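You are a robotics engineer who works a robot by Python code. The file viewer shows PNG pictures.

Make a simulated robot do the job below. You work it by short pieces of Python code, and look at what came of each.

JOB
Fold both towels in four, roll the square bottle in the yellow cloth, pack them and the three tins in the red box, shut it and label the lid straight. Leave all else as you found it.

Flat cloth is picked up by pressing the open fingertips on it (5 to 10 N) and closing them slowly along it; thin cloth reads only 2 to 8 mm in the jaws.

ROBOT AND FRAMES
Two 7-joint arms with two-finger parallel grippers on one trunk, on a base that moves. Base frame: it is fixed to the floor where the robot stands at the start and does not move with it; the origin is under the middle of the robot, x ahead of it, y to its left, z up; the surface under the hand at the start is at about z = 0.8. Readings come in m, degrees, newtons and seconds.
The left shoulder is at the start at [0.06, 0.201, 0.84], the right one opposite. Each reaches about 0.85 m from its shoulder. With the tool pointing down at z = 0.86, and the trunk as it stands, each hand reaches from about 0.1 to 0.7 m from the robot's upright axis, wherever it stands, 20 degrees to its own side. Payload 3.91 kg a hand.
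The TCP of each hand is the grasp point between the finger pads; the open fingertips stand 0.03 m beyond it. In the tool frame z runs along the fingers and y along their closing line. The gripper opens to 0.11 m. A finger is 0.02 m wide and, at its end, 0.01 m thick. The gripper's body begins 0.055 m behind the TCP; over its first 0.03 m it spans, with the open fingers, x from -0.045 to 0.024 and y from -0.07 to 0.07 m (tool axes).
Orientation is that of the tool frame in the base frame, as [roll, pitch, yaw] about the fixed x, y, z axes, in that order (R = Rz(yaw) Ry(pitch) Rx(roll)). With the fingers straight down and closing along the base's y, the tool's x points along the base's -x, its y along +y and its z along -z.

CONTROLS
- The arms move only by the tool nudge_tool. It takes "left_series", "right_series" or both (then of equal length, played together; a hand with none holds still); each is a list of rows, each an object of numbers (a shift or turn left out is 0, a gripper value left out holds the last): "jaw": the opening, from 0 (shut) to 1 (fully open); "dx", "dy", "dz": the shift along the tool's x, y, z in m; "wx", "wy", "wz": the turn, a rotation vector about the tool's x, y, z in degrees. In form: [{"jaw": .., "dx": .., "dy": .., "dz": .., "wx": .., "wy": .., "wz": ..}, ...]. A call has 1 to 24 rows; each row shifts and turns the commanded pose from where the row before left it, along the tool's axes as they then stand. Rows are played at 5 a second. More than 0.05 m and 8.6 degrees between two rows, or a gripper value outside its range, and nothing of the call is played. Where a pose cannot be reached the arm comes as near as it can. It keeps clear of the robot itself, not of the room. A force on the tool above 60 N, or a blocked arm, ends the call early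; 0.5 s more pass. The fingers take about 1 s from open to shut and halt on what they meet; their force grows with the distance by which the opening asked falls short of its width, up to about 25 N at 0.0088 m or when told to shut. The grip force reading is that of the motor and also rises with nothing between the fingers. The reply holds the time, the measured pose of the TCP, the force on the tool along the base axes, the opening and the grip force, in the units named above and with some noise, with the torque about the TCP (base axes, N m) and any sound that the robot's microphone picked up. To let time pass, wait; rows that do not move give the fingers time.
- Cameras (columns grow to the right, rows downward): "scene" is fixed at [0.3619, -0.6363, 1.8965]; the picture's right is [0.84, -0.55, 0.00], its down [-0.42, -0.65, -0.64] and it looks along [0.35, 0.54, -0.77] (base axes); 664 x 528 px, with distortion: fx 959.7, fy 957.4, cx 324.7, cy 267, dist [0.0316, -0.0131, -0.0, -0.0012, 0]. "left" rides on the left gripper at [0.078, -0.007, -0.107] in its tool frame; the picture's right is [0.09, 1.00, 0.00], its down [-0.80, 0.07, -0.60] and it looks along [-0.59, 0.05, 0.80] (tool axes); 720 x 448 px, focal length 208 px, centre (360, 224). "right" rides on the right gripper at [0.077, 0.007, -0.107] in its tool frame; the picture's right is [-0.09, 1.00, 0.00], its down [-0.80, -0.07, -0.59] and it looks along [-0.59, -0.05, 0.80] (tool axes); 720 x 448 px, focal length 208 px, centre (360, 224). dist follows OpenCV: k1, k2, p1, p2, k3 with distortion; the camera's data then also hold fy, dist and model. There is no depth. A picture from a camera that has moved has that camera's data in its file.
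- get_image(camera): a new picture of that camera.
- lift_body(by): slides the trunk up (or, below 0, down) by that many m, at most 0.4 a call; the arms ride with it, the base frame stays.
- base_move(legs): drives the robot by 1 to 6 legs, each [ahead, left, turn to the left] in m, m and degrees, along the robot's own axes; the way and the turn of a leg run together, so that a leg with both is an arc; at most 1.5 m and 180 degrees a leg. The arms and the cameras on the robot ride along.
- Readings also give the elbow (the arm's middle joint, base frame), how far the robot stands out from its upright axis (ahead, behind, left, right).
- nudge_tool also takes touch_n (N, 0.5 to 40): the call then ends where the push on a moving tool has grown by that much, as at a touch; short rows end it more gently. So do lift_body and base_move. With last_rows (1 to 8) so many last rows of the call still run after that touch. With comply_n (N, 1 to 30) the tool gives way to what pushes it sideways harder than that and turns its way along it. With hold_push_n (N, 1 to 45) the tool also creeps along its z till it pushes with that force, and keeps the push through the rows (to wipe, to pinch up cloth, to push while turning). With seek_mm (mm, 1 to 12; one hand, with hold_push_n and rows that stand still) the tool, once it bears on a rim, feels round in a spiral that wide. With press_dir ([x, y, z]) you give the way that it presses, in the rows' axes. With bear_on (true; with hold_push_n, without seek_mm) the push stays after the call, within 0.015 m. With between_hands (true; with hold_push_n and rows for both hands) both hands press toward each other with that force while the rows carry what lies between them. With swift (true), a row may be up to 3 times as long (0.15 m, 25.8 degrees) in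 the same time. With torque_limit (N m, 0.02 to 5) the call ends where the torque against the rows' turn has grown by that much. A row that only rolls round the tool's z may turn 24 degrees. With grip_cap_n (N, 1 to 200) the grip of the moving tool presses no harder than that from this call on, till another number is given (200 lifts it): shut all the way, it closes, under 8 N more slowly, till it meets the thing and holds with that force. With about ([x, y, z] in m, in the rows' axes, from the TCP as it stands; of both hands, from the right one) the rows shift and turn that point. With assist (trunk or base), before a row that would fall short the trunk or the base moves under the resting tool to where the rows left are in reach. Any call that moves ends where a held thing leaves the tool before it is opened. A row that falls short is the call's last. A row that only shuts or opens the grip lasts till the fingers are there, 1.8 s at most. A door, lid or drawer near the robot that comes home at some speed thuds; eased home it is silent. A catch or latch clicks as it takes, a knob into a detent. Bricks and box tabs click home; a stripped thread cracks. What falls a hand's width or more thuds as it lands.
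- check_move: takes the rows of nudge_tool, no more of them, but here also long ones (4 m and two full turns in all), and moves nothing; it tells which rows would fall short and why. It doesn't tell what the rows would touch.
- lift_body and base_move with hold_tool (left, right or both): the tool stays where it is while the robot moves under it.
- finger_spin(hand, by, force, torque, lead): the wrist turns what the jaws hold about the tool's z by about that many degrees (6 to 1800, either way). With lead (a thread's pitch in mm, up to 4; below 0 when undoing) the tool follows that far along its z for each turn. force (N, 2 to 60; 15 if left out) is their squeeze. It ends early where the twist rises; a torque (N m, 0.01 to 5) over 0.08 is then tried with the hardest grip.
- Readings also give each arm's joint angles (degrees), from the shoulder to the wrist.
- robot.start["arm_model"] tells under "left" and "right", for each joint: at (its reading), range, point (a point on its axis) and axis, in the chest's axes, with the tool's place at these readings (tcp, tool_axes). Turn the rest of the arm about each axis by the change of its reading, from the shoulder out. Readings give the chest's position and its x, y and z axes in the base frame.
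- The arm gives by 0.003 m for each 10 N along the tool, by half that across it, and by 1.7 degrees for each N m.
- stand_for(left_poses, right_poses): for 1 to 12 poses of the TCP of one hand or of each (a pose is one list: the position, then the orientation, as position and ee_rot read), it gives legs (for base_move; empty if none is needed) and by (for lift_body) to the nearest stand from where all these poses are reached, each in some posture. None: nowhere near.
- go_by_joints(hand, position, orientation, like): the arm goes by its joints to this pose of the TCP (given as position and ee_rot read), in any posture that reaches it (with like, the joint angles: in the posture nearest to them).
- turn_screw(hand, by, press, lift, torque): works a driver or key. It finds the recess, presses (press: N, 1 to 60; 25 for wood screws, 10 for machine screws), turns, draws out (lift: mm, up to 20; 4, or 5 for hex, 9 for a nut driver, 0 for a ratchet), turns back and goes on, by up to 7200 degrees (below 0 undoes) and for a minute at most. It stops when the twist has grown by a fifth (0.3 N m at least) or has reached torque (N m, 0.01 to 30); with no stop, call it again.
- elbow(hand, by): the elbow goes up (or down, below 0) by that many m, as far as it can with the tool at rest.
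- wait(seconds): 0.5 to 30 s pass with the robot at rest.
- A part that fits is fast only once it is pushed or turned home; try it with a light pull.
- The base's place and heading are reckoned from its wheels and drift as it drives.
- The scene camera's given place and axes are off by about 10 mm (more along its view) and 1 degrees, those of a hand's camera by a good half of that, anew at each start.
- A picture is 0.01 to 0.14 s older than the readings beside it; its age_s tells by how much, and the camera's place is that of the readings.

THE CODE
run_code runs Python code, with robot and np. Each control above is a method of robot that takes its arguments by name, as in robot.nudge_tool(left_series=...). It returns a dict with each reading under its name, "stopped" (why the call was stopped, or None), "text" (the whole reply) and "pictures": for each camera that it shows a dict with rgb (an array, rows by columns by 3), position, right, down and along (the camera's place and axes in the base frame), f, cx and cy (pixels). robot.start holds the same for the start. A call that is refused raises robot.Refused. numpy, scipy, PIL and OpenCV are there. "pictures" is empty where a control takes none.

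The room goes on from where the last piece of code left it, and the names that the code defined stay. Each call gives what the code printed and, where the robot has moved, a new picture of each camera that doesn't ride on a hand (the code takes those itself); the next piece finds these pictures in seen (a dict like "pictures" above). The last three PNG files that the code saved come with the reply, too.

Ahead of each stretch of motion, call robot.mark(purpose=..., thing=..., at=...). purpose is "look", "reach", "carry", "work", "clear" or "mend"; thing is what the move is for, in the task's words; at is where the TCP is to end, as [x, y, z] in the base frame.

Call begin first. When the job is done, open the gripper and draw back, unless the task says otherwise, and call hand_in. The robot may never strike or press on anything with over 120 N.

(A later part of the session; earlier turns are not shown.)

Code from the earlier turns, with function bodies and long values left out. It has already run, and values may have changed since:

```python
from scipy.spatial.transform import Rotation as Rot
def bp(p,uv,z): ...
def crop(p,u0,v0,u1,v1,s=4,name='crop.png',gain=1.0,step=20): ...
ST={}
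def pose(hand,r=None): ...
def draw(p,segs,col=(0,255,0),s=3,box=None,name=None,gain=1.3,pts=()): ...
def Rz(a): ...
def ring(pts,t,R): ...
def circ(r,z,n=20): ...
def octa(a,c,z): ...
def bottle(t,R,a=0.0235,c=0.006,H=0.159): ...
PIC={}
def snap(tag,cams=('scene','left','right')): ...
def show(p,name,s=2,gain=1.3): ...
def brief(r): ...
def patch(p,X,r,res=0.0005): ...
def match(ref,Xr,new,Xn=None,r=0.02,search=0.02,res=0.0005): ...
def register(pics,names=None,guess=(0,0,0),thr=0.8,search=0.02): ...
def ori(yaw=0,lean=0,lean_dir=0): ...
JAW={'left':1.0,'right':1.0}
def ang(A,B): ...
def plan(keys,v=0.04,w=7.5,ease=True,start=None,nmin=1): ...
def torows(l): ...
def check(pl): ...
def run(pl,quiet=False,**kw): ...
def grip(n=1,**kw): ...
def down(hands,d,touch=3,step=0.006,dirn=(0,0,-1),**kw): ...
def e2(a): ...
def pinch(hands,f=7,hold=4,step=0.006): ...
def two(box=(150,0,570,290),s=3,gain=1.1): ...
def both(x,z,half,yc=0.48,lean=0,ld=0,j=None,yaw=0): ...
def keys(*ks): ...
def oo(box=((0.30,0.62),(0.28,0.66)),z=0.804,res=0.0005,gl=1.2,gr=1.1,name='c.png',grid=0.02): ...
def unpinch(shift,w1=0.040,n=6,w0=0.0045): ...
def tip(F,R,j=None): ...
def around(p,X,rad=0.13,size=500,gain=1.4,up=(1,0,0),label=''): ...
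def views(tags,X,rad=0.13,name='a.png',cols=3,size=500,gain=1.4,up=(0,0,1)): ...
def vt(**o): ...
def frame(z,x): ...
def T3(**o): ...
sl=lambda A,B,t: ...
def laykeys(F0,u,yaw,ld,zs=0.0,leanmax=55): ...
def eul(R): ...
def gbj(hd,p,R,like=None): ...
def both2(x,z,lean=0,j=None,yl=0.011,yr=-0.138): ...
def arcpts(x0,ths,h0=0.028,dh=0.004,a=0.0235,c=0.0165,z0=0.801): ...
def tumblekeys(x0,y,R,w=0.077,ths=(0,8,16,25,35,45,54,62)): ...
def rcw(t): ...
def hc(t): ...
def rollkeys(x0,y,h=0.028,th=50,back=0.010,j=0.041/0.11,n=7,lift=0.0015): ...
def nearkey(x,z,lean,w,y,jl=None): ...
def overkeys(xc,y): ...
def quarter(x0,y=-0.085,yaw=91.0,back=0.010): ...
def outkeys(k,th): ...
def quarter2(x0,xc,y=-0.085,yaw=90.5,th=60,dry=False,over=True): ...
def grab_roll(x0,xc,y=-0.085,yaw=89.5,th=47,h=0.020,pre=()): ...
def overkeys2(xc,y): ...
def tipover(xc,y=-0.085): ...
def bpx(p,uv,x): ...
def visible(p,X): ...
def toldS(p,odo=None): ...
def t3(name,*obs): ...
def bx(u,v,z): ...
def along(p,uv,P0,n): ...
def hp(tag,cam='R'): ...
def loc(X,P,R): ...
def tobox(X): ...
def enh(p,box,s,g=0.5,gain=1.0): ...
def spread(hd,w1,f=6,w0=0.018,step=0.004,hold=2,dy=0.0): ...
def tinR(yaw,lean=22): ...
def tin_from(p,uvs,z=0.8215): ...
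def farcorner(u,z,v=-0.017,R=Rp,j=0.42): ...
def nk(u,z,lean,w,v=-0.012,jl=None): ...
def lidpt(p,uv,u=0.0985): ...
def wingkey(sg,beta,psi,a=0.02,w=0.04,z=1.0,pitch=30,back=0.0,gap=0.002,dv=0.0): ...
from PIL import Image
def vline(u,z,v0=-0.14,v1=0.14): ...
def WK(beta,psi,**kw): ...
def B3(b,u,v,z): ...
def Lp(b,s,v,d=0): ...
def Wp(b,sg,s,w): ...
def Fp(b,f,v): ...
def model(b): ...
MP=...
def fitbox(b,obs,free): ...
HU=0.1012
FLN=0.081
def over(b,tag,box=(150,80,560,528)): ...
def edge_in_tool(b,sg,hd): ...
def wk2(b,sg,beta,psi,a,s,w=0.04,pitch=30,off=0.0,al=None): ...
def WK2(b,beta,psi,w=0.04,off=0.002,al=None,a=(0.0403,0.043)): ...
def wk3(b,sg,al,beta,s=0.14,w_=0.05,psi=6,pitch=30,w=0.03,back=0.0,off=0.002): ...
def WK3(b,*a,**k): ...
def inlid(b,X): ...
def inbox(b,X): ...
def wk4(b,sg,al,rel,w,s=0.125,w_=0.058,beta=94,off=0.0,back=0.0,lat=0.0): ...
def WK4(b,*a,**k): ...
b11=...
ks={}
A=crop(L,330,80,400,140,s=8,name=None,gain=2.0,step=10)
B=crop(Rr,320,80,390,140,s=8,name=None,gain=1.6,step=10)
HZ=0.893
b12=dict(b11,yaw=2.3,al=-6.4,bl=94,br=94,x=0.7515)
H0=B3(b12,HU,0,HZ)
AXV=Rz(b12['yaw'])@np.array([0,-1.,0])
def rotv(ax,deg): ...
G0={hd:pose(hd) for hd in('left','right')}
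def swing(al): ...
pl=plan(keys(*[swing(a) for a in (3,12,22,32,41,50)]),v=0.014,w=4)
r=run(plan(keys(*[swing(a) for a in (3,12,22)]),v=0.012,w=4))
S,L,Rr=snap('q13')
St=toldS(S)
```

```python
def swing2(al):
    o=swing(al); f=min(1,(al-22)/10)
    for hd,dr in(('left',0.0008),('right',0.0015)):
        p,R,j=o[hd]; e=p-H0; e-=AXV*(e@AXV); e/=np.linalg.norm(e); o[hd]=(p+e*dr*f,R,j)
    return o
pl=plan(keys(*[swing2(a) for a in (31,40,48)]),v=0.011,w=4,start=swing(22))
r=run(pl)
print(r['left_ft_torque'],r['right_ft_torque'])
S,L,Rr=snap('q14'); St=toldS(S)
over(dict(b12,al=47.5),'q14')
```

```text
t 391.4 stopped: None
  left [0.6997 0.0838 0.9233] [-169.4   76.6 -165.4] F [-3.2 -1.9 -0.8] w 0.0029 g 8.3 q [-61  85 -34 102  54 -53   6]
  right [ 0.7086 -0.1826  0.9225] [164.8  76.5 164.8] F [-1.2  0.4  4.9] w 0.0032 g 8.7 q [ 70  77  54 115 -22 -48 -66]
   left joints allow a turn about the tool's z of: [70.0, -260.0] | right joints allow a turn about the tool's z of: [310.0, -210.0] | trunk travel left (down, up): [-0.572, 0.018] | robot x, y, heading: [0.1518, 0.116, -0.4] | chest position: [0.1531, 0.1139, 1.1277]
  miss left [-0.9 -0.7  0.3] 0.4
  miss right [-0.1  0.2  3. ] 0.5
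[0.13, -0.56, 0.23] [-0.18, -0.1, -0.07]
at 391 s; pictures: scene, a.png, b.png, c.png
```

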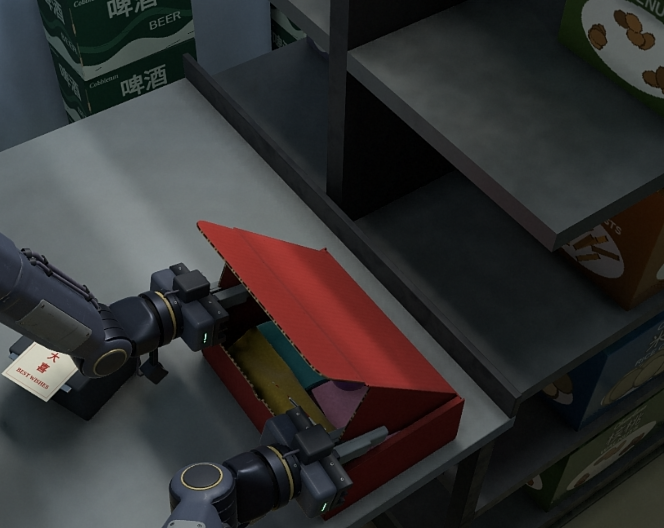

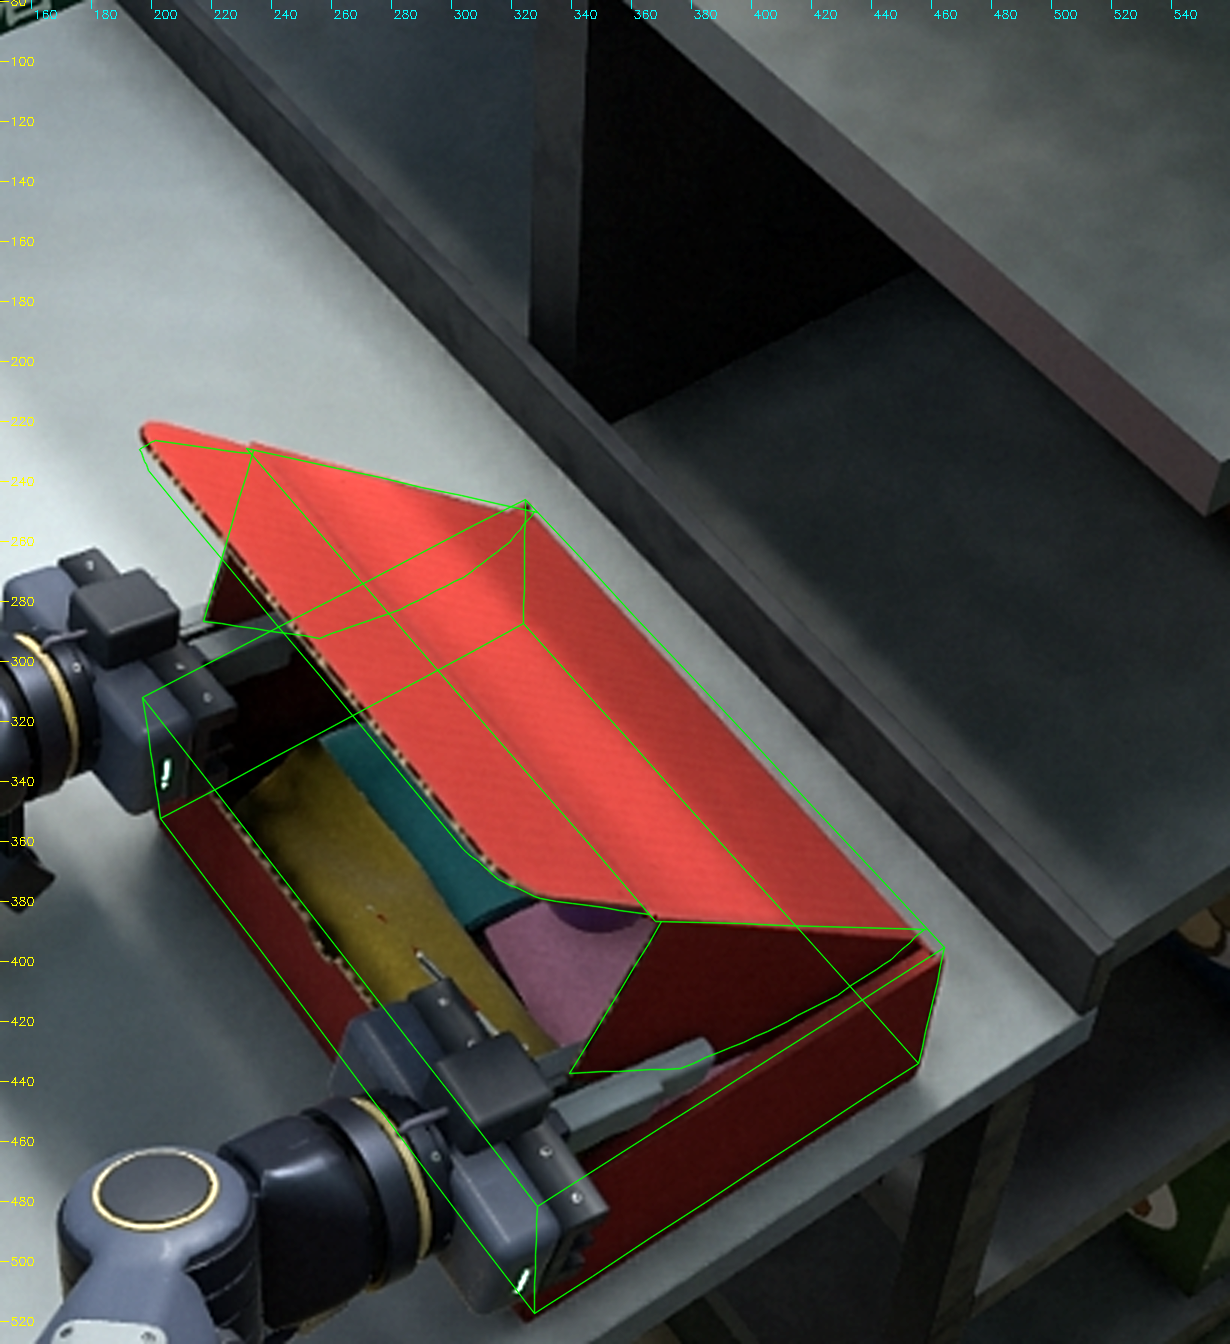

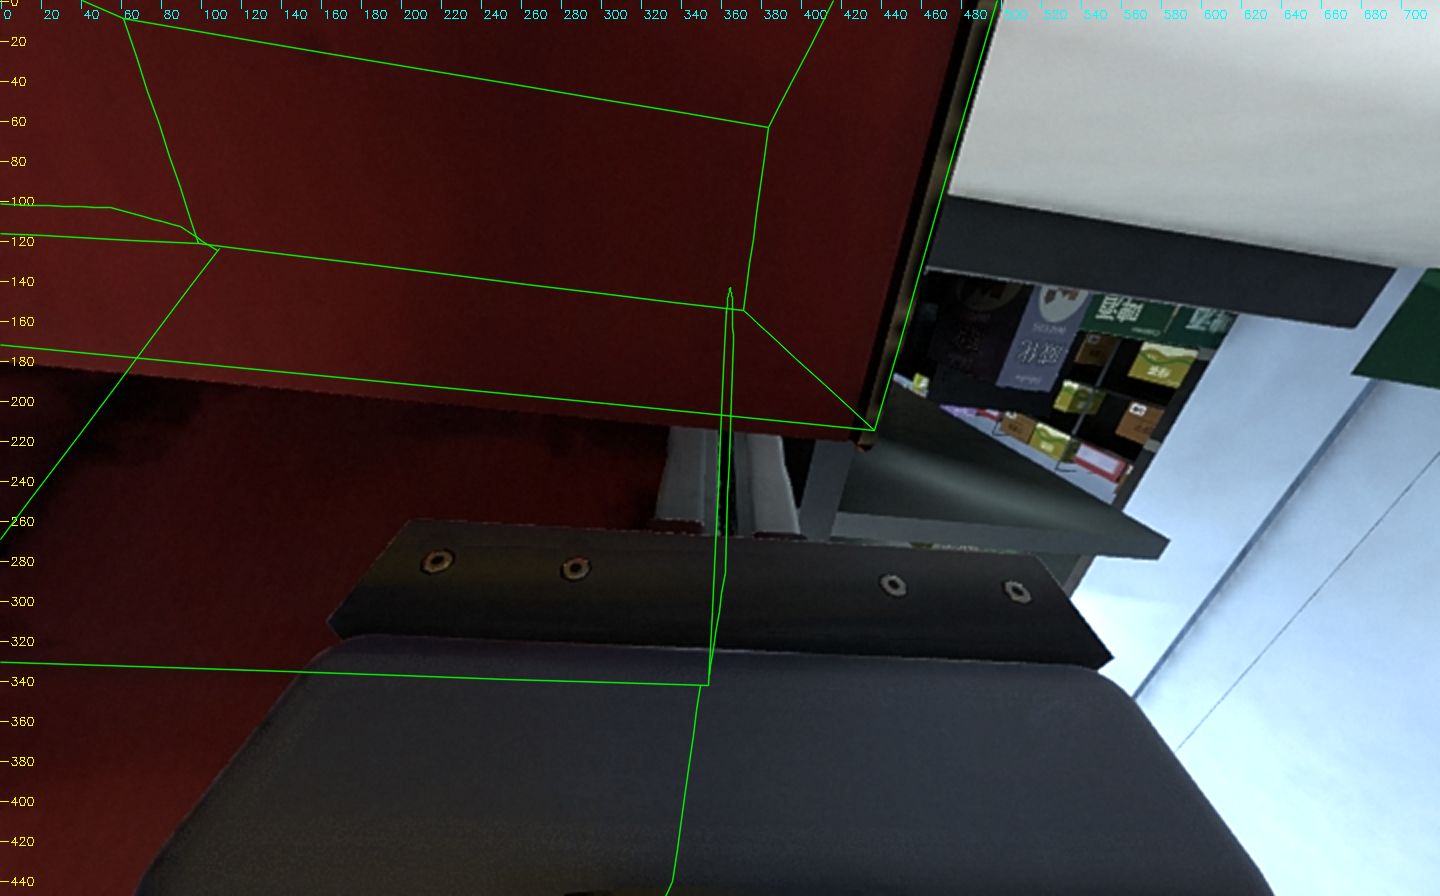

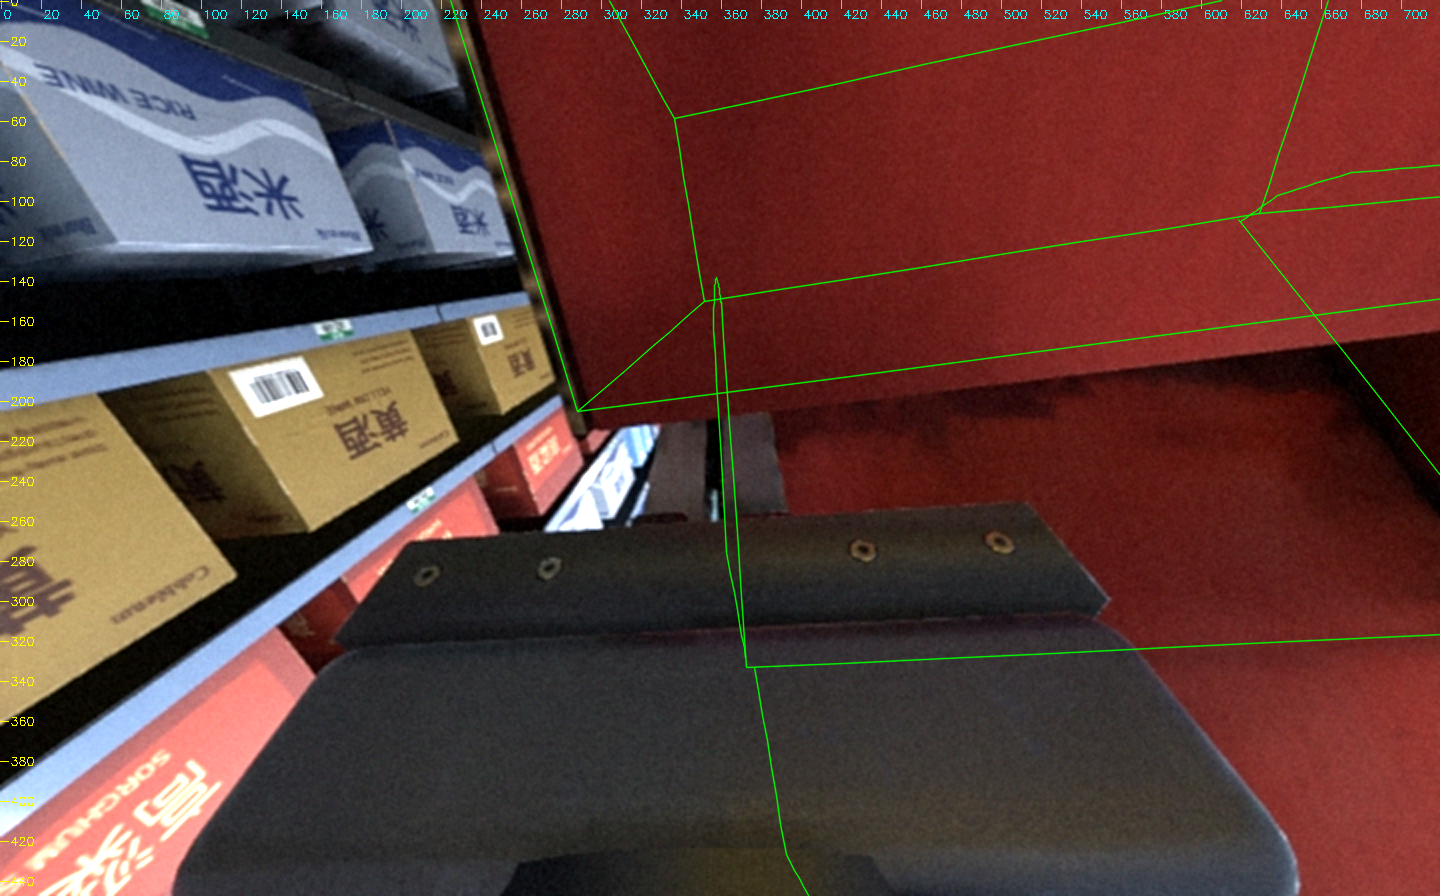

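```python
crop(St,180,205,400,460,s=4,name='a.png',gain=1.2)
MP.update(FTL=lambda b:Fp(b,FLN,0.105),FTR=lambda b:Fp(b,FLN,-0.105))
b14=fitbox(dict(b12,al=47),[(St,'FL',(196.3,313)),(St,'BR',(463,396)),(St,'LL',(233,227.5)),(St,'LR',(368.5,385.5)),(St,'WR',(339.5,437.5)),(L,'FL',(433,222)),(Rr,'FR',(290,215))],['x','y','yaw','al'])
# thumb notch
for uv in [(262,381),(269,394.5),(272,393.5)]: print(tobox(bp(toldS(PIC['q4S']),np.array(uv,float),0.892)))
print(tobox(t3('n1',(PIC['q4L'],(139,130)),(toldS(PIC['q4S']),(262,381)))),tobox(t3('n2',(PIC['q4L'],(135,151)),(toldS(PIC['q4S']),(272,393.5)))),tobox(t3('n3',(PIC['q4L'],(149,130)),(toldS(PIC['q4S']),(265.5,391)))))
def fk(b,al,ga,pitch,f0=0.077,v=0.0,hdg=0.0,gap=0.0,w=0.004,fw=0.019):
    """closed fingertips on the flap's outer face: near edge first, far edge once the flap is past the tip's end face"""
    c=dict(b,al=al,ga=ga); h=b['yaw']+hdg; R=ori(h,90-pitch,h); ph=np.radians(al+ga)
    n=Rz(b['yaw'])@np.array([np.cos(ph),0,np.sin(ph)])
    if al+ga<180-pitch: F=Fp(c,f0,v)-R[:,0]*fw/2
    else: F=Fp(c,f0-fw,v)+R[:,0]*fw/2
    return tip(F+n*(0.0015+gap),R,w/0.11)
p,R=pose('left')
preF=fk(b14,b14['al'],0,75,gap=0.0); preF=(preF[0]+[-0.002,0,0.018],preF[1],preF[2])
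def bt_(b,u,v,z,hdg,pitch,w): h=b['yaw']+hdg; return tip(B3(b,u,v,z),ori(h,90-pitch,h),w/0.11)
ksL=[(p-R[:,2]*0.045+[0,0,0.003],R,0.018/0.11),bt_(b14,-0.115,0.125,0.965,2,24,0.016),bt_(b14,-0.145,0.07,1.05,0,50,0.01),bt_(b14,-0.13,0.02,1.108,0,68,0.004),preF]
plL=plan({'left':ksL},v=0.035,w=6.5,start={'left':(p,R,0.018/0.11)}); check(plL)
print('flap edge',inbox(b14,Fp(b14,FLN,0)))
for k in plL['left']: print(inbox(b14,k[0]+0.03*k[1][:,2]).round(3),round(np.degrees(np.arcsin(-k[1][2,2])),1),' cam',inbox(b14,k[0]+k[1]@[0.078,0,-0.107]).round(3),'block',inbox(b14,k[0]+k[1]@[-0.045,0,-0.055]).round(3))
print(ST['left_elbow'],ST['right_elbow'])
```

```text
{'x': 0.7495, 'y': -0.0475, 'yaw': 2.2922, 'al': 46.5689, 'bl': 94, 'br': 94, 'ga': 0} [-0.5 -0.2 -0.9  1.2 -0.1  1.5 -1.5 -1.6 -0.1 -1.4  4.4 -5.5 -5.8 -7.6]
[-0.1035  0.0097  0.892 ]
[-0.1072 -0.0117  0.892 ]
[-0.1034 -0.0126  0.892 ]
n1 [ 0.6618 -0.0402  0.8907] [[np.float64(-1.4), np.float64(-1.1)], [np.float64(0.6), np.float64(-0.2)]]
n2 [ 0.6629 -0.0632  0.8919] [[np.float64(-1.7), np.float64(-1.3)], [np.float64(0.8), np.float64(-0.3)]]
n3 [ 0.6624 -0.0491  0.8799] [[np.float64(-3.2), np.float64(-2.6)], [np.float64(1.5), np.float64(-0.5)]]
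[-0.1023  0.0103  0.8907] [-0.1023 -0.0127  0.8919] [-0.1021  0.0013  0.8799]
13 rows; check: every row is in reach
flap edge [-0.1021  0.      1.0855]
[-0.015  0.134  0.916] 13.2  cam [-0.166  0.127  0.872] block [-0.088  0.134  0.98 ]
[-0.034  0.134  0.921] 13.2  cam [-0.185  0.127  0.876] block [-0.106  0.134  0.984]
[-0.064  0.133  0.932] 14.1  cam [-0.216  0.126  0.889] block [-0.136  0.133  0.996]
[-0.096  0.13   0.948] 19.3  cam [-0.251  0.123  0.92 ] block [-0.162  0.129  1.019]
[-0.116  0.124  0.967] 24.7  cam [-0.273  0.119  0.954] block [-0.175  0.122  1.044]
[-0.126  0.115  0.986] 30.9  cam [-0.283  0.111  0.99 ] block [-0.176  0.113  1.068]
[-0.134  0.102  1.007] 37.0  cam [-0.29   0.099  1.027] block [-0.175  0.101  1.094]
[-0.14   0.087  1.027] 43.2  cam [-0.293  0.086  1.064] block [-0.171  0.087  1.118]
[-0.145  0.072  1.048] 49.3  cam [-0.293  0.072  1.101] block [-0.166  0.072  1.142]
[-0.145  0.055  1.072] 55.5  cam [-0.287  0.055  1.14 ] block [-0.156  0.055  1.167]
[-0.14   0.037  1.097] 61.6  cam [-0.273  0.037  1.18 ] block [-0.14   0.037  1.193]
[-0.13   0.021  1.108] 67.8  cam [-0.254  0.021  1.205] block [-0.121  0.021  1.204]
[-0.106  0.006  1.106] 72.8  cam [-0.222  0.006  1.214] block [-0.089  0.006  1.201]
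[-0.091  0.     1.104] 75.0  cam [-0.202  0.     1.216] block [-0.07   0.     1.198]
[0.374, 0.048, 1.255] [0.326, -0.402, 1.096]
at 391 s; pictures: scene, a.png
```

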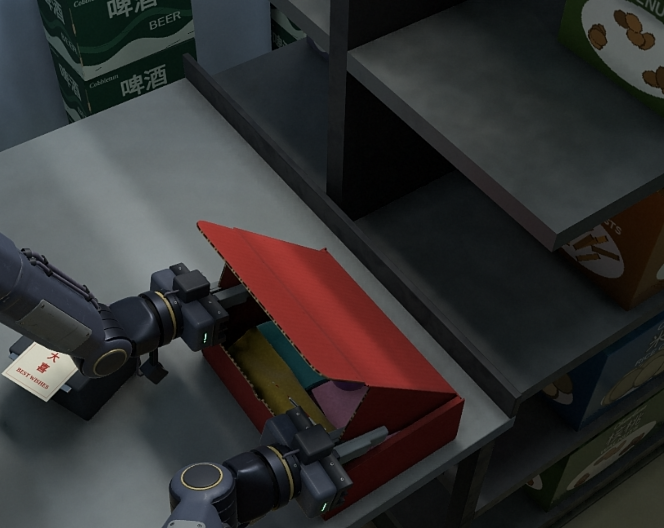

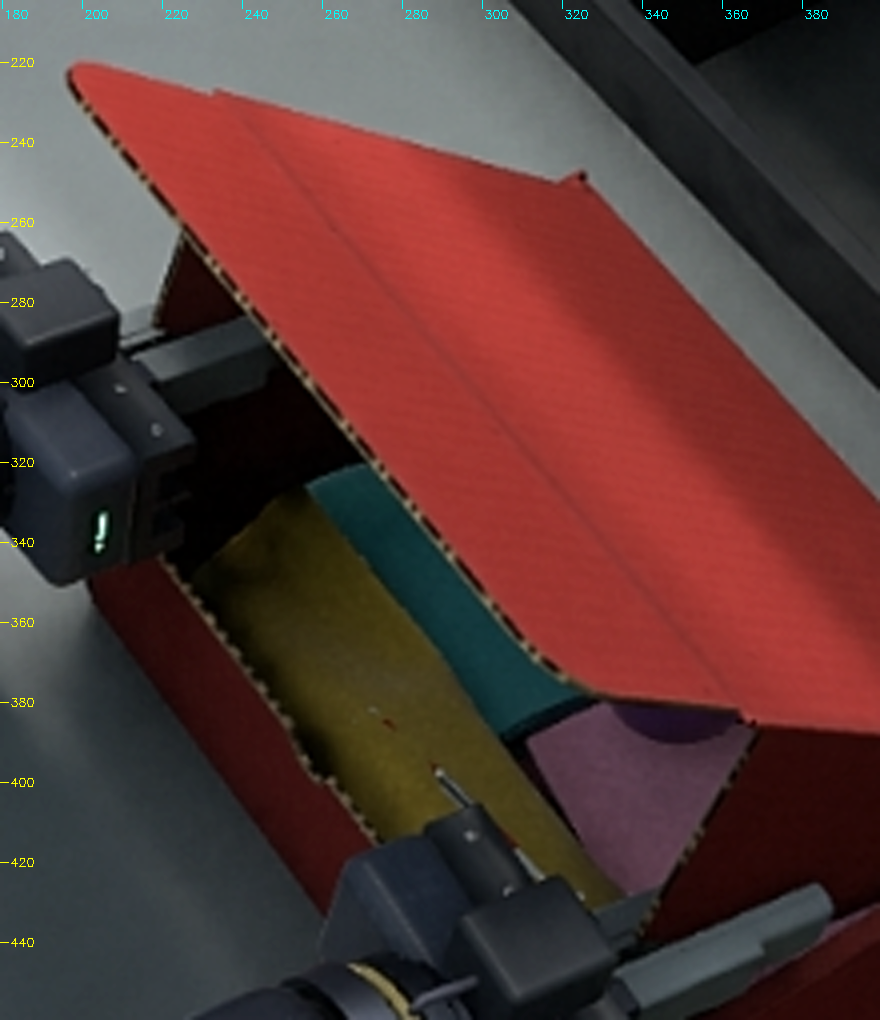

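```python
robot.mark(purpose='clear',thing='left wing of the lid',at=[float(x) for x in ksL[0][0]])
r=grip(left=0.018/0.11,grip_cap_n=200)
if not r['stopped']:
    robot.mark(purpose='reach',thing='front flap of the lid',at=[float(x) for x in preF[0]])
    r=run(plL)
S,L,Rr=snap('q15'); St=toldS(S)
over(dict(b14,bl=88),'q15')
```

```text
t 392.1 stopped: None
  left [0.7003 0.0839 0.9228] [-171.1   76.2 -167.1] F [-2.4 -2.3 -2.3] w 0.0179 g 0.1 q [-61  85 -34 102  54 -52   6]
  right [ 0.7085 -0.1827  0.922 ] [164.7  76.4 164.8] F [-0.9  0.6  4.2] w 0.0032 g 9.1 q [ 70  77  54 115 -22 -48 -66]
   left joints allow a turn about the tool's z of: [70.0, -260.0] | trunk travel left (down, up): [-0.572, 0.018] | robot x, y, heading: [0.1518, 0.116, -0.4] | chest position: [0.1534, 0.1139, 1.1277]
t 395.3 stopped: None
  left [ 0.653  -0.0518  1.133 ] [ 179.7   14.7 -177.5] F [-0.5 -0.1 -0.4] w 0.0035 g 0.2 q [ -42   57   12   56  144  -76 -120]
  right [ 0.7085 -0.1827  0.921 ] [164.9  76.2 165. ] F [-0.8  0.8  3.8] w 0.0031 g 9.0 q [ 70  77  54 115 -22 -48 -66]
   left joints allow a turn about the tool's z of: [60.0, -300.0] | trunk travel left (down, up): [-0.572, 0.018] | robot x, y, heading: [0.1518, 0.116, -0.4] | chest position: [0.1535, 0.114, 1.1283]
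  miss left [ 2.2 -0.4 -0.3] 0.5
at 395 s; pictures: scene, a.png, b.png, c.png
```

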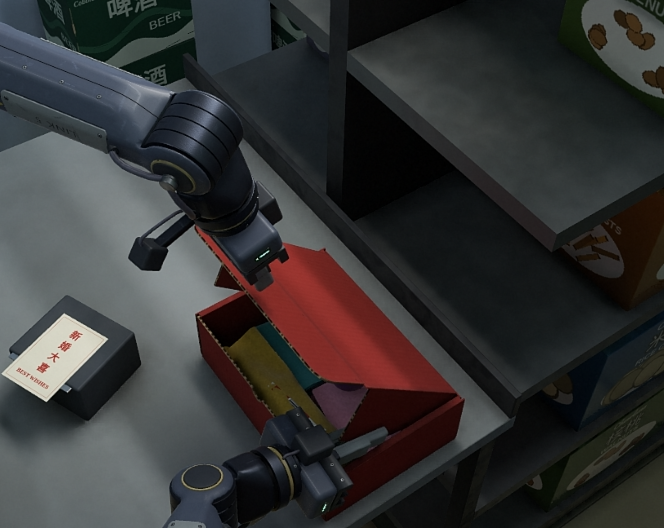

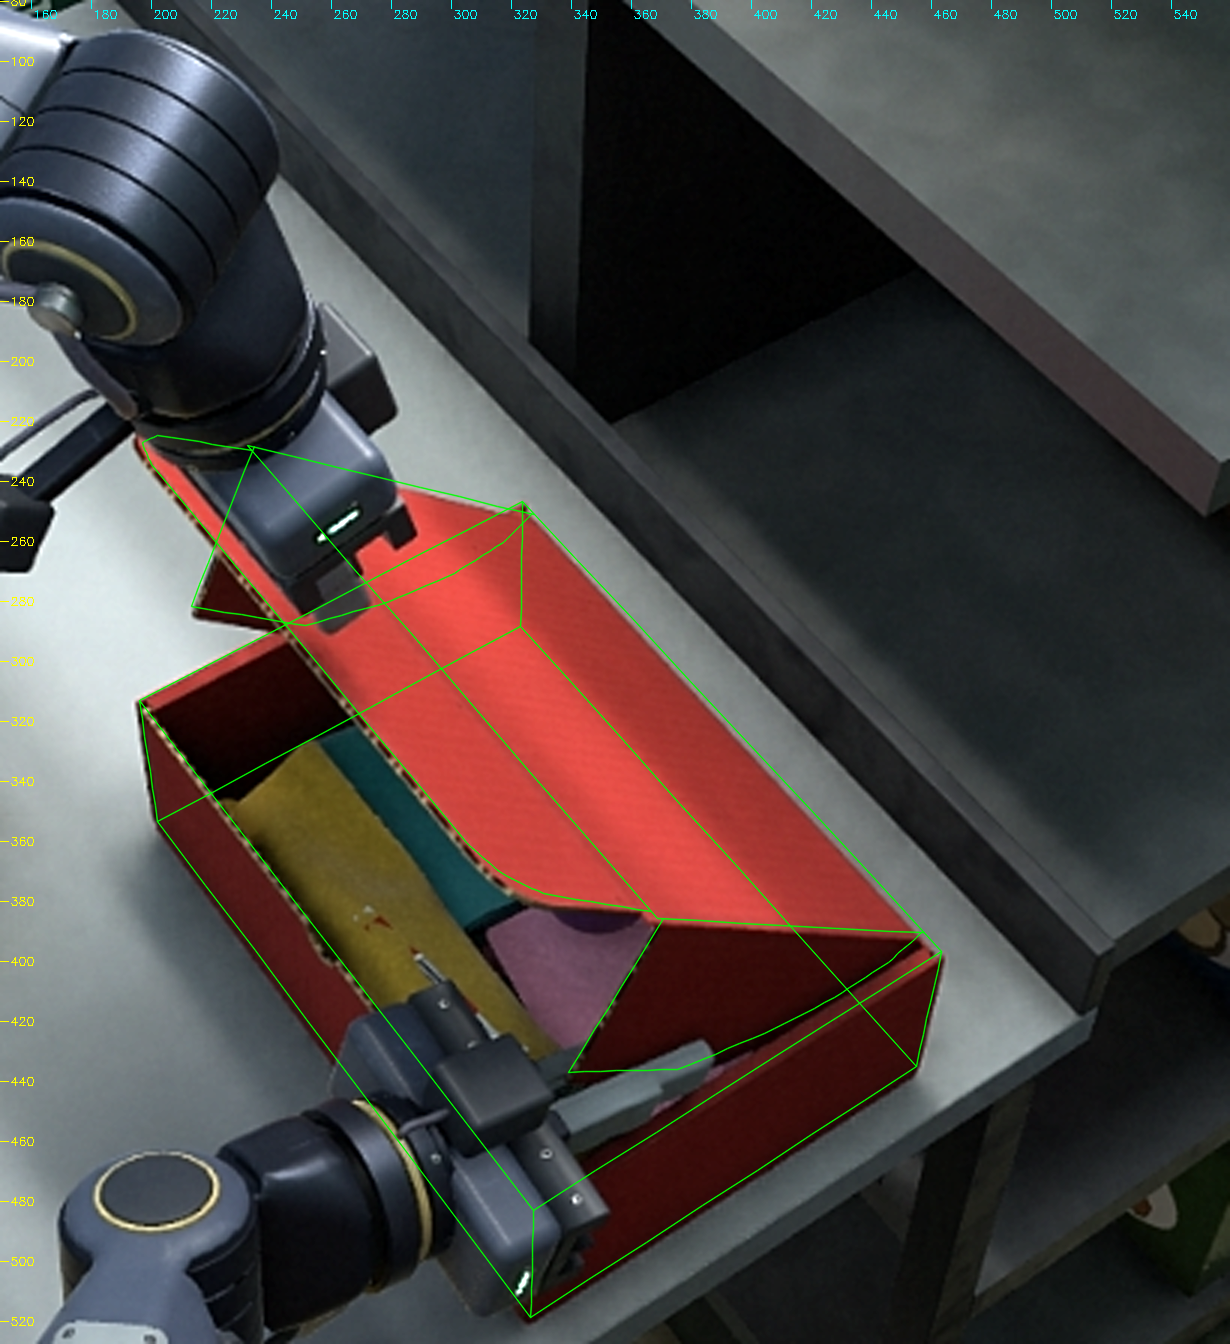

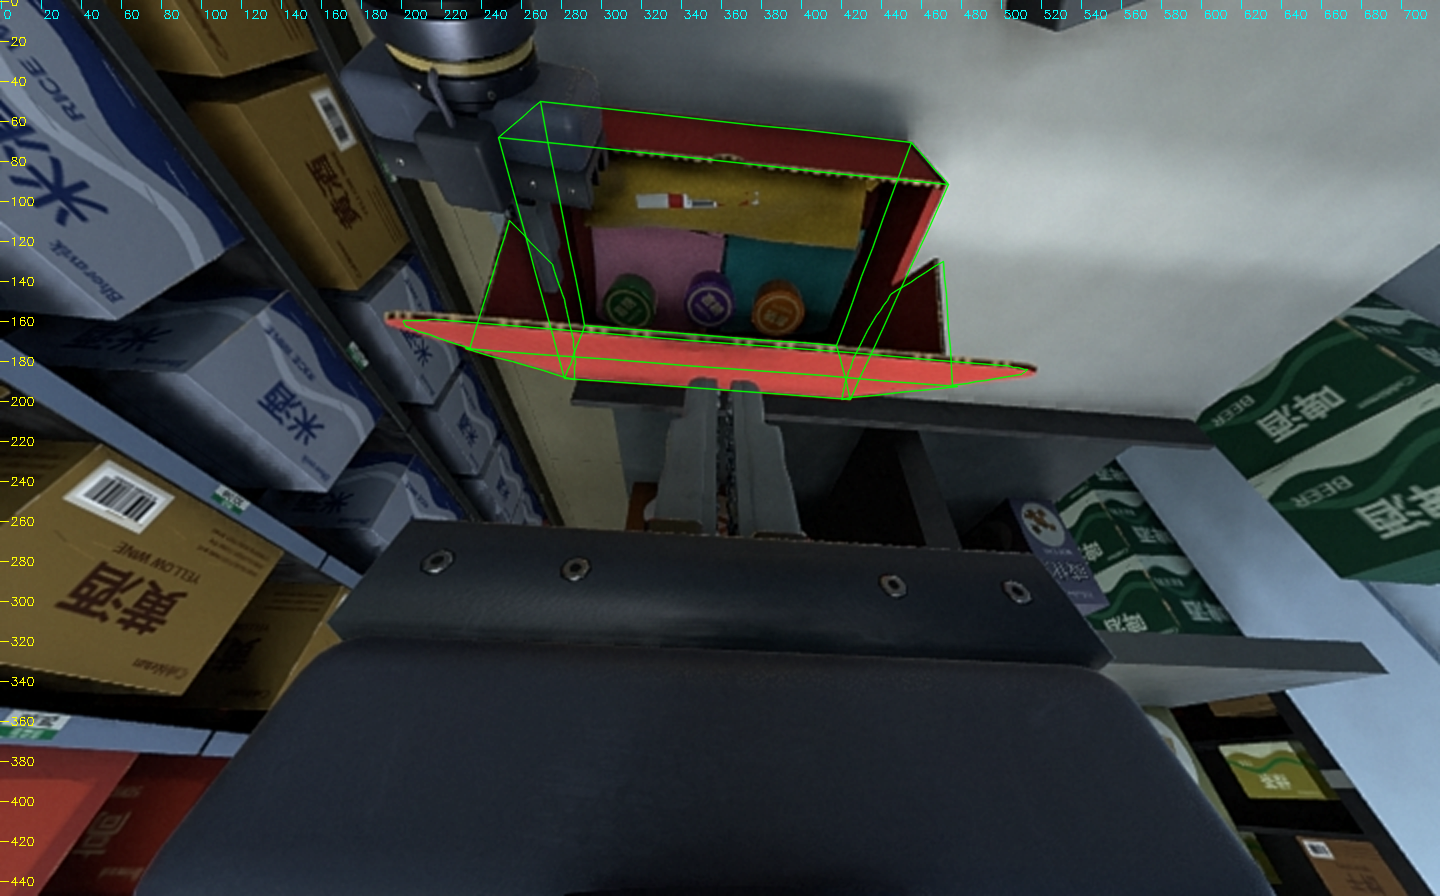

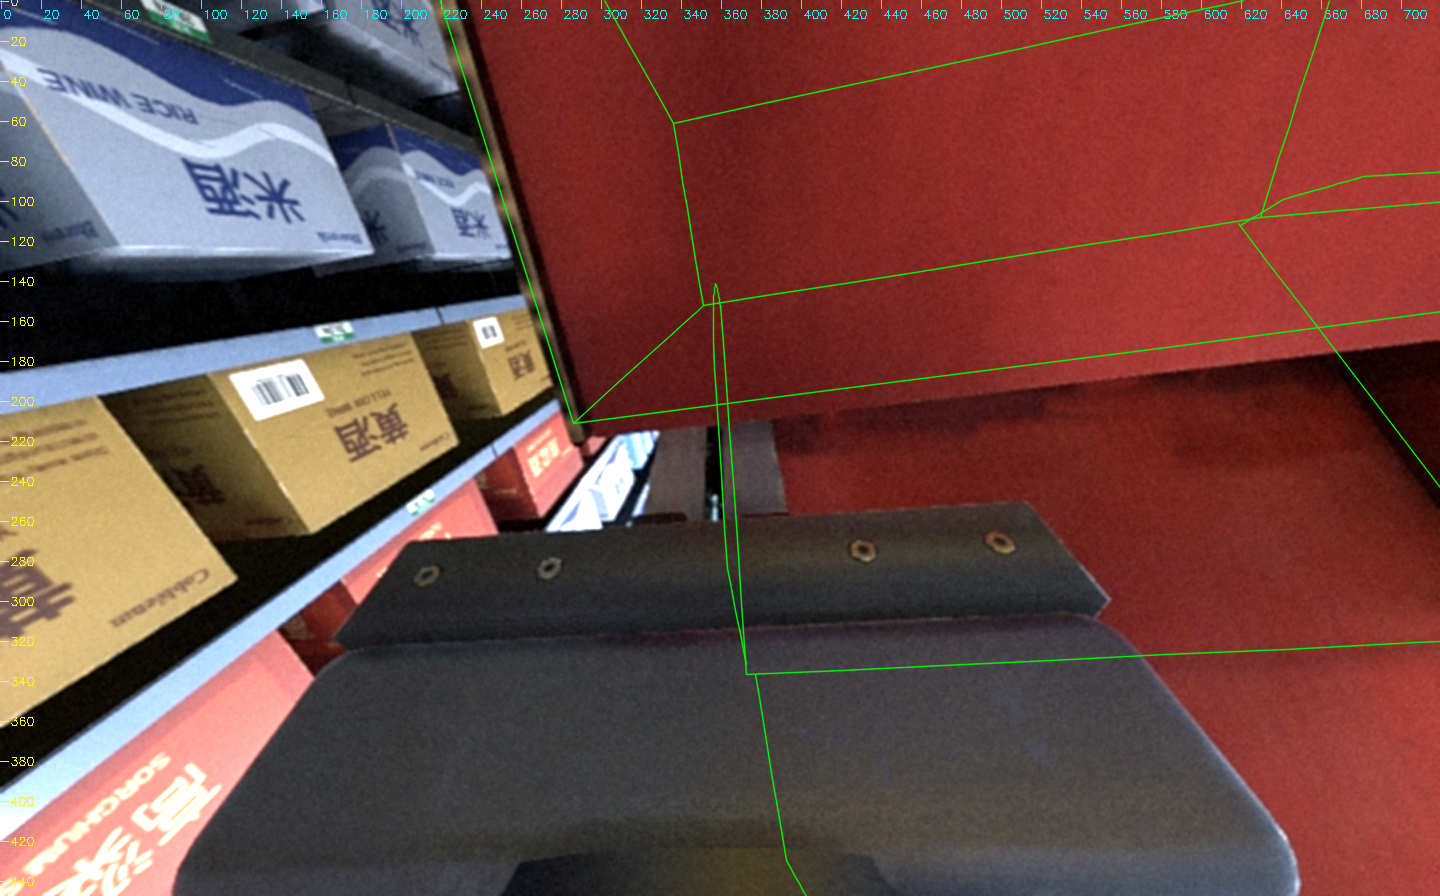

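```python
b15=dict(b14,al=47.1,bl=89)
ksA=[fk(b15,47.1,g,75,f0=0.0775) for g in (0,15,30,45,60)]
pl=plan({'left':ksA},v=0.012,w=5)
full=plan({'left':ksA+[fk(b15,47.1,80,70,f0=0.0775),fk(b15,47.1,106,63,f0=0.0775),fk(b15,60,106,58,f0=0.0775),fk(b15,72,106,55,f0=0.0775)]},v=0.015); c=check(full)
if 'every row is in reach' in c['text']:
    robot.mark(purpose='work',thing='front flap of the lid',at=[float(x) for x in fk(b15,47.1,106,63)[0]])
    r=run(pl)
S,L,Rr=snap('q16'); St=toldS(S)
over(dict(b15,ga=60),'q16')
```

```text
17 rows; check: every row is in reach
t 397.8 stopped: None
  left [ 0.6314 -0.0535  1.0421] [-179.9   15.3 -178. ] F [-0.3 -0.7  5.6] w 0.0034 g 0.1 q [ -41   59   10   71  141  -61 -111]
  right [ 0.7085 -0.183   0.9184] [166.   75.9 166. ] F [-0.6  0.9 -0.5] w 0.0029 g 8.3 q [ 70  77  53 115 -22 -48 -66]
   left joints allow a turn about the tool's z of: [70.0, -290.0] | trunk travel left (down, up): [-0.572, 0.018] | robot x, y, heading: [0.1518, 0.116, -0.4] | chest position: [0.154, 0.1137, 1.1282]
  miss left [-0.3 -1.3  2.9] 0.4
at 398 s; pictures: scene, a.png, b.png, c.png
```

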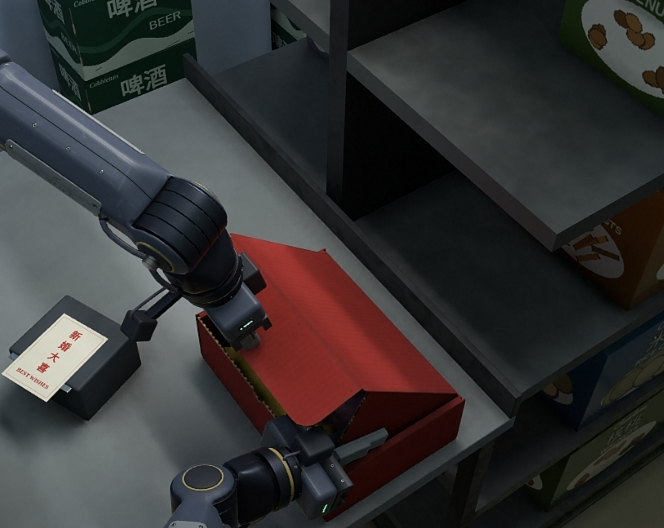

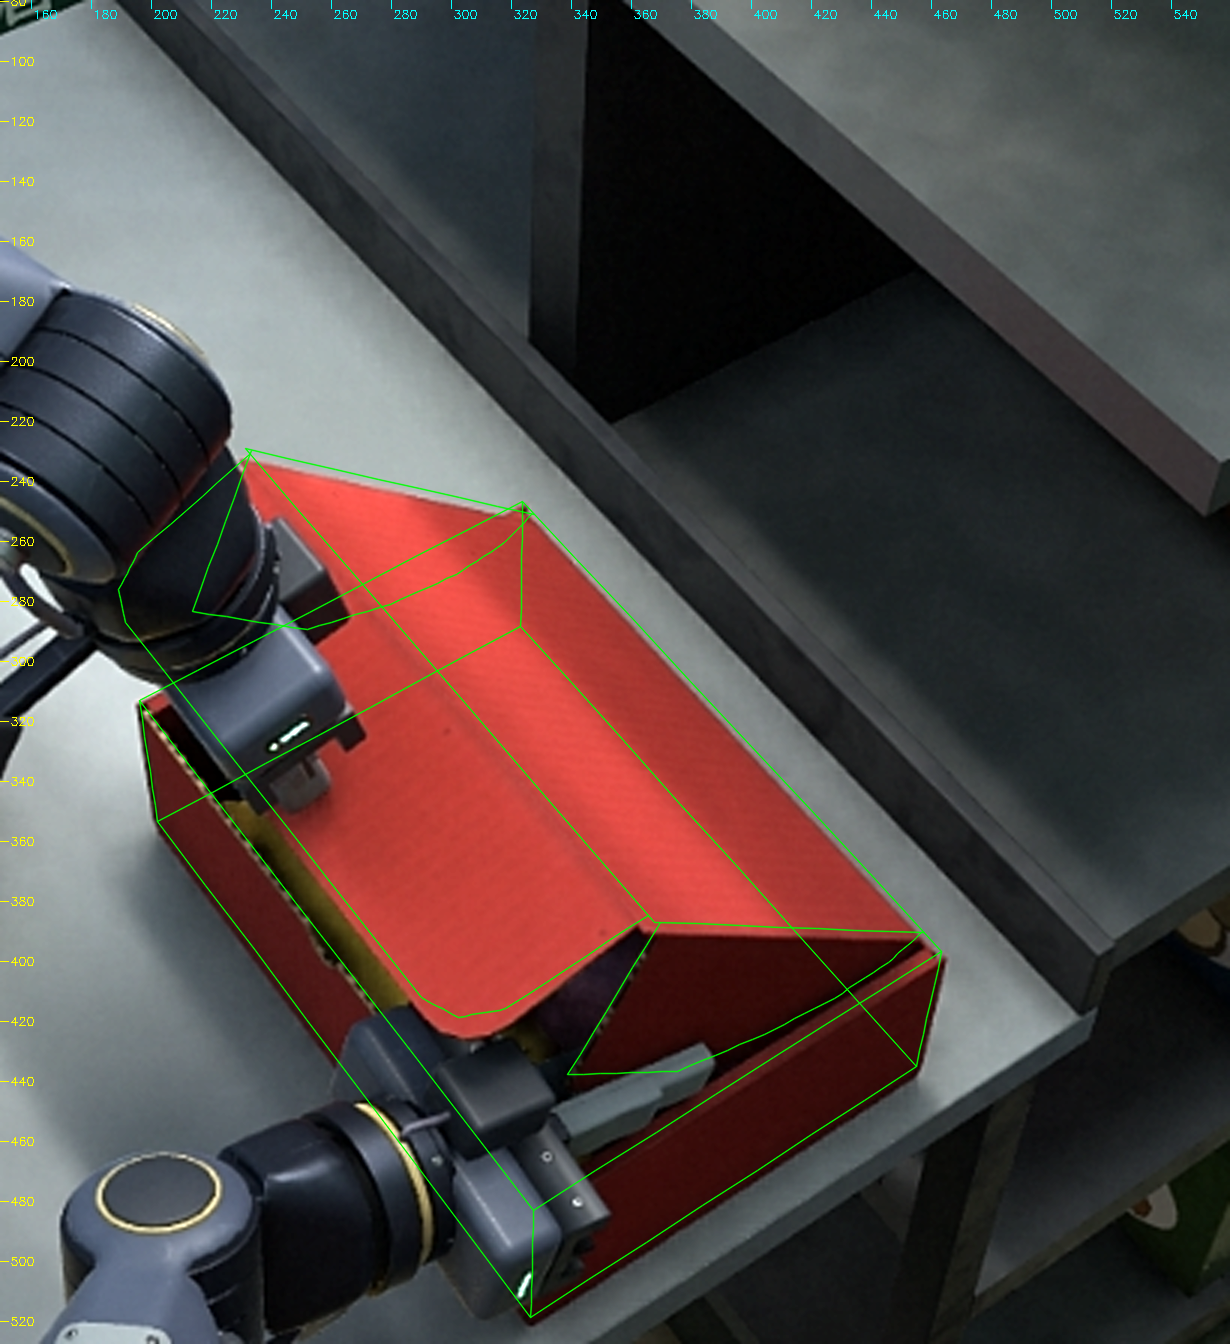

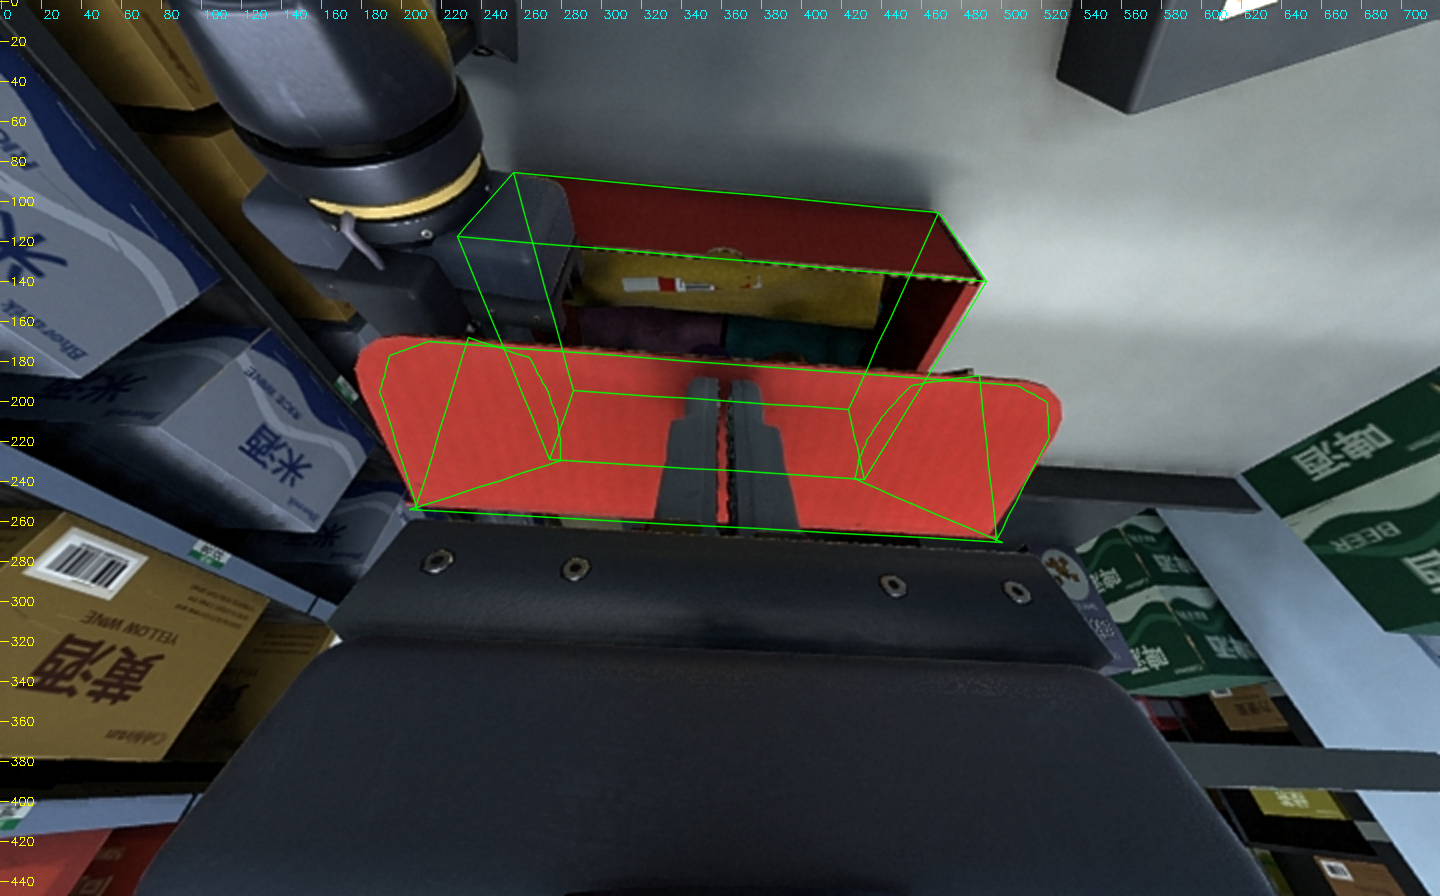

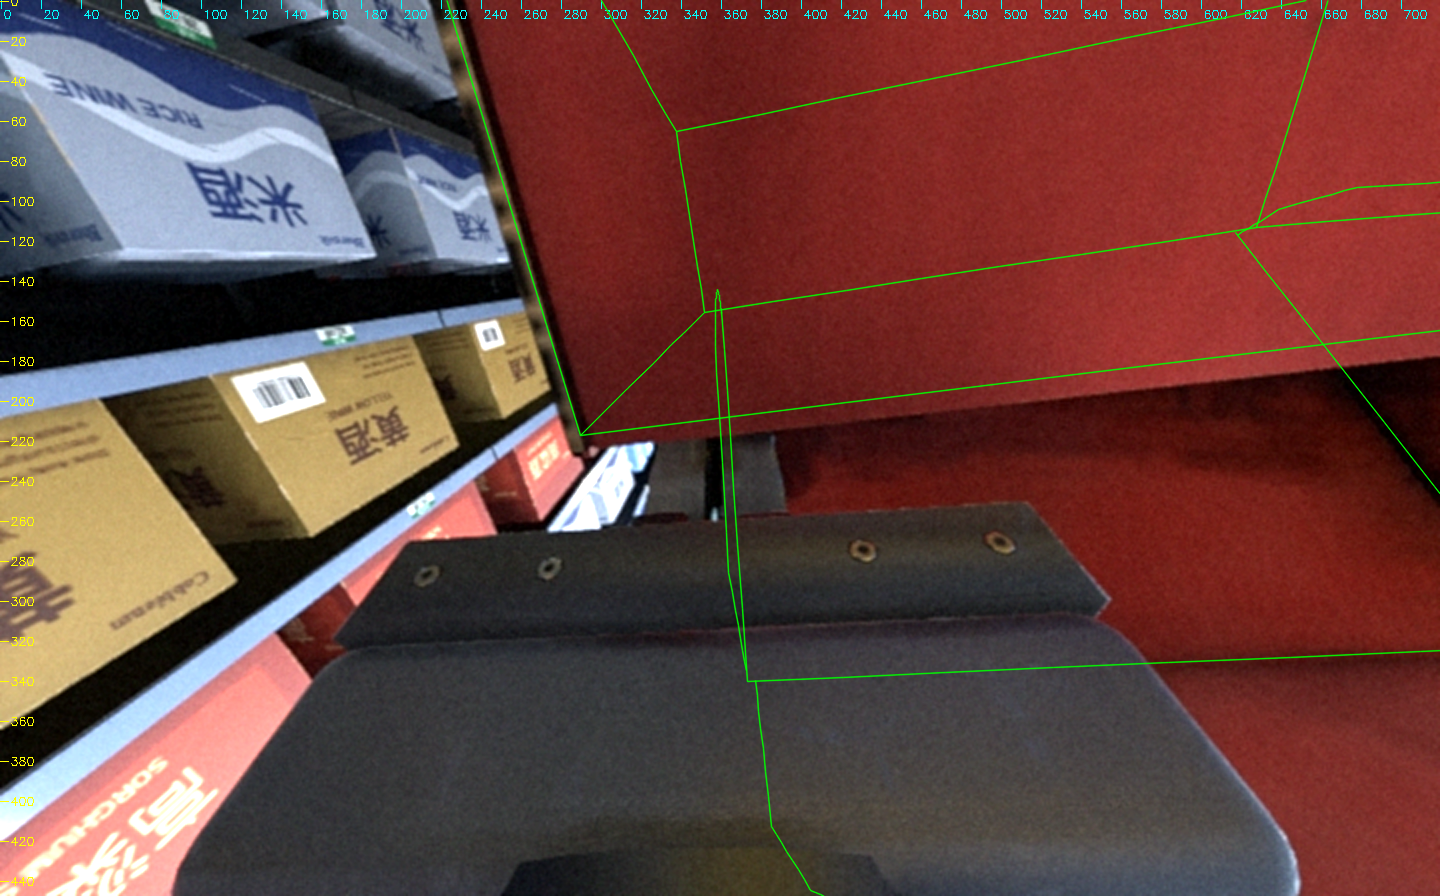

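```python
print(r['left_ft_torque'],r['right_ft_torque'],r['left_force'],r['right_force'])
FO=[(0,0.135),(0.062,0.134),(0.076,0.127),(FLN,0.113)]
b16=fitbox(dict(b15,ga=57),[(St,'LR',(364.5,390.5)),(St,'LL',(230.5,232.5)),(St,'WR',(339,438)),(L,'LR',(204,253)),(L,'LL',(500,268.5)),(L,lambda b:Fp(b,FLN,0.0),(362,177.5))],['al','ga'])
pR,RR=pose('right')
for f,v in FO+[(FLN,0.09),(FLN,0.07)]: print((f,v),(RR.T@(Fp(b16,f,-v)-pR)).round(4))
crop(St,230,350,400,520,s=6,name='a.png',gain=1.6); crop(L,110,60,330,260,s=5,name='b.png',gain=1.8)
```

```text
[0.06, -0.21, 0.02] [-0.15, 0.23, -0.03] [-0.3, -0.7, 5.6] [-0.6, 0.9, -0.5]
{'x': 0.7495, 'y': -0.0475, 'yaw': 2.2922, 'al': 47.8254, 'bl': 89, 'br': 94, 'ga': 59.9394} [ 0.1 -3.7  0.5 -0.7 -0.5  0.4  3.  -1.4 -1.6 -0.8  3.7 -0.3]
(0, 0.135) [-0.1051  0.0051 -0.0254]
(0.062, 0.134) [-0.0728  0.0023 -0.0783]
(0.076, 0.127) [-0.0651  0.0084 -0.0905]
(0.081, 0.113) [-0.0616  0.022  -0.0952]
(0.081, 0.09) [-0.06    0.0449 -0.0959]
(0.081, 0.07) [-0.0586  0.0649 -0.0965]
at 398 s; pictures: a.png, b.png
```

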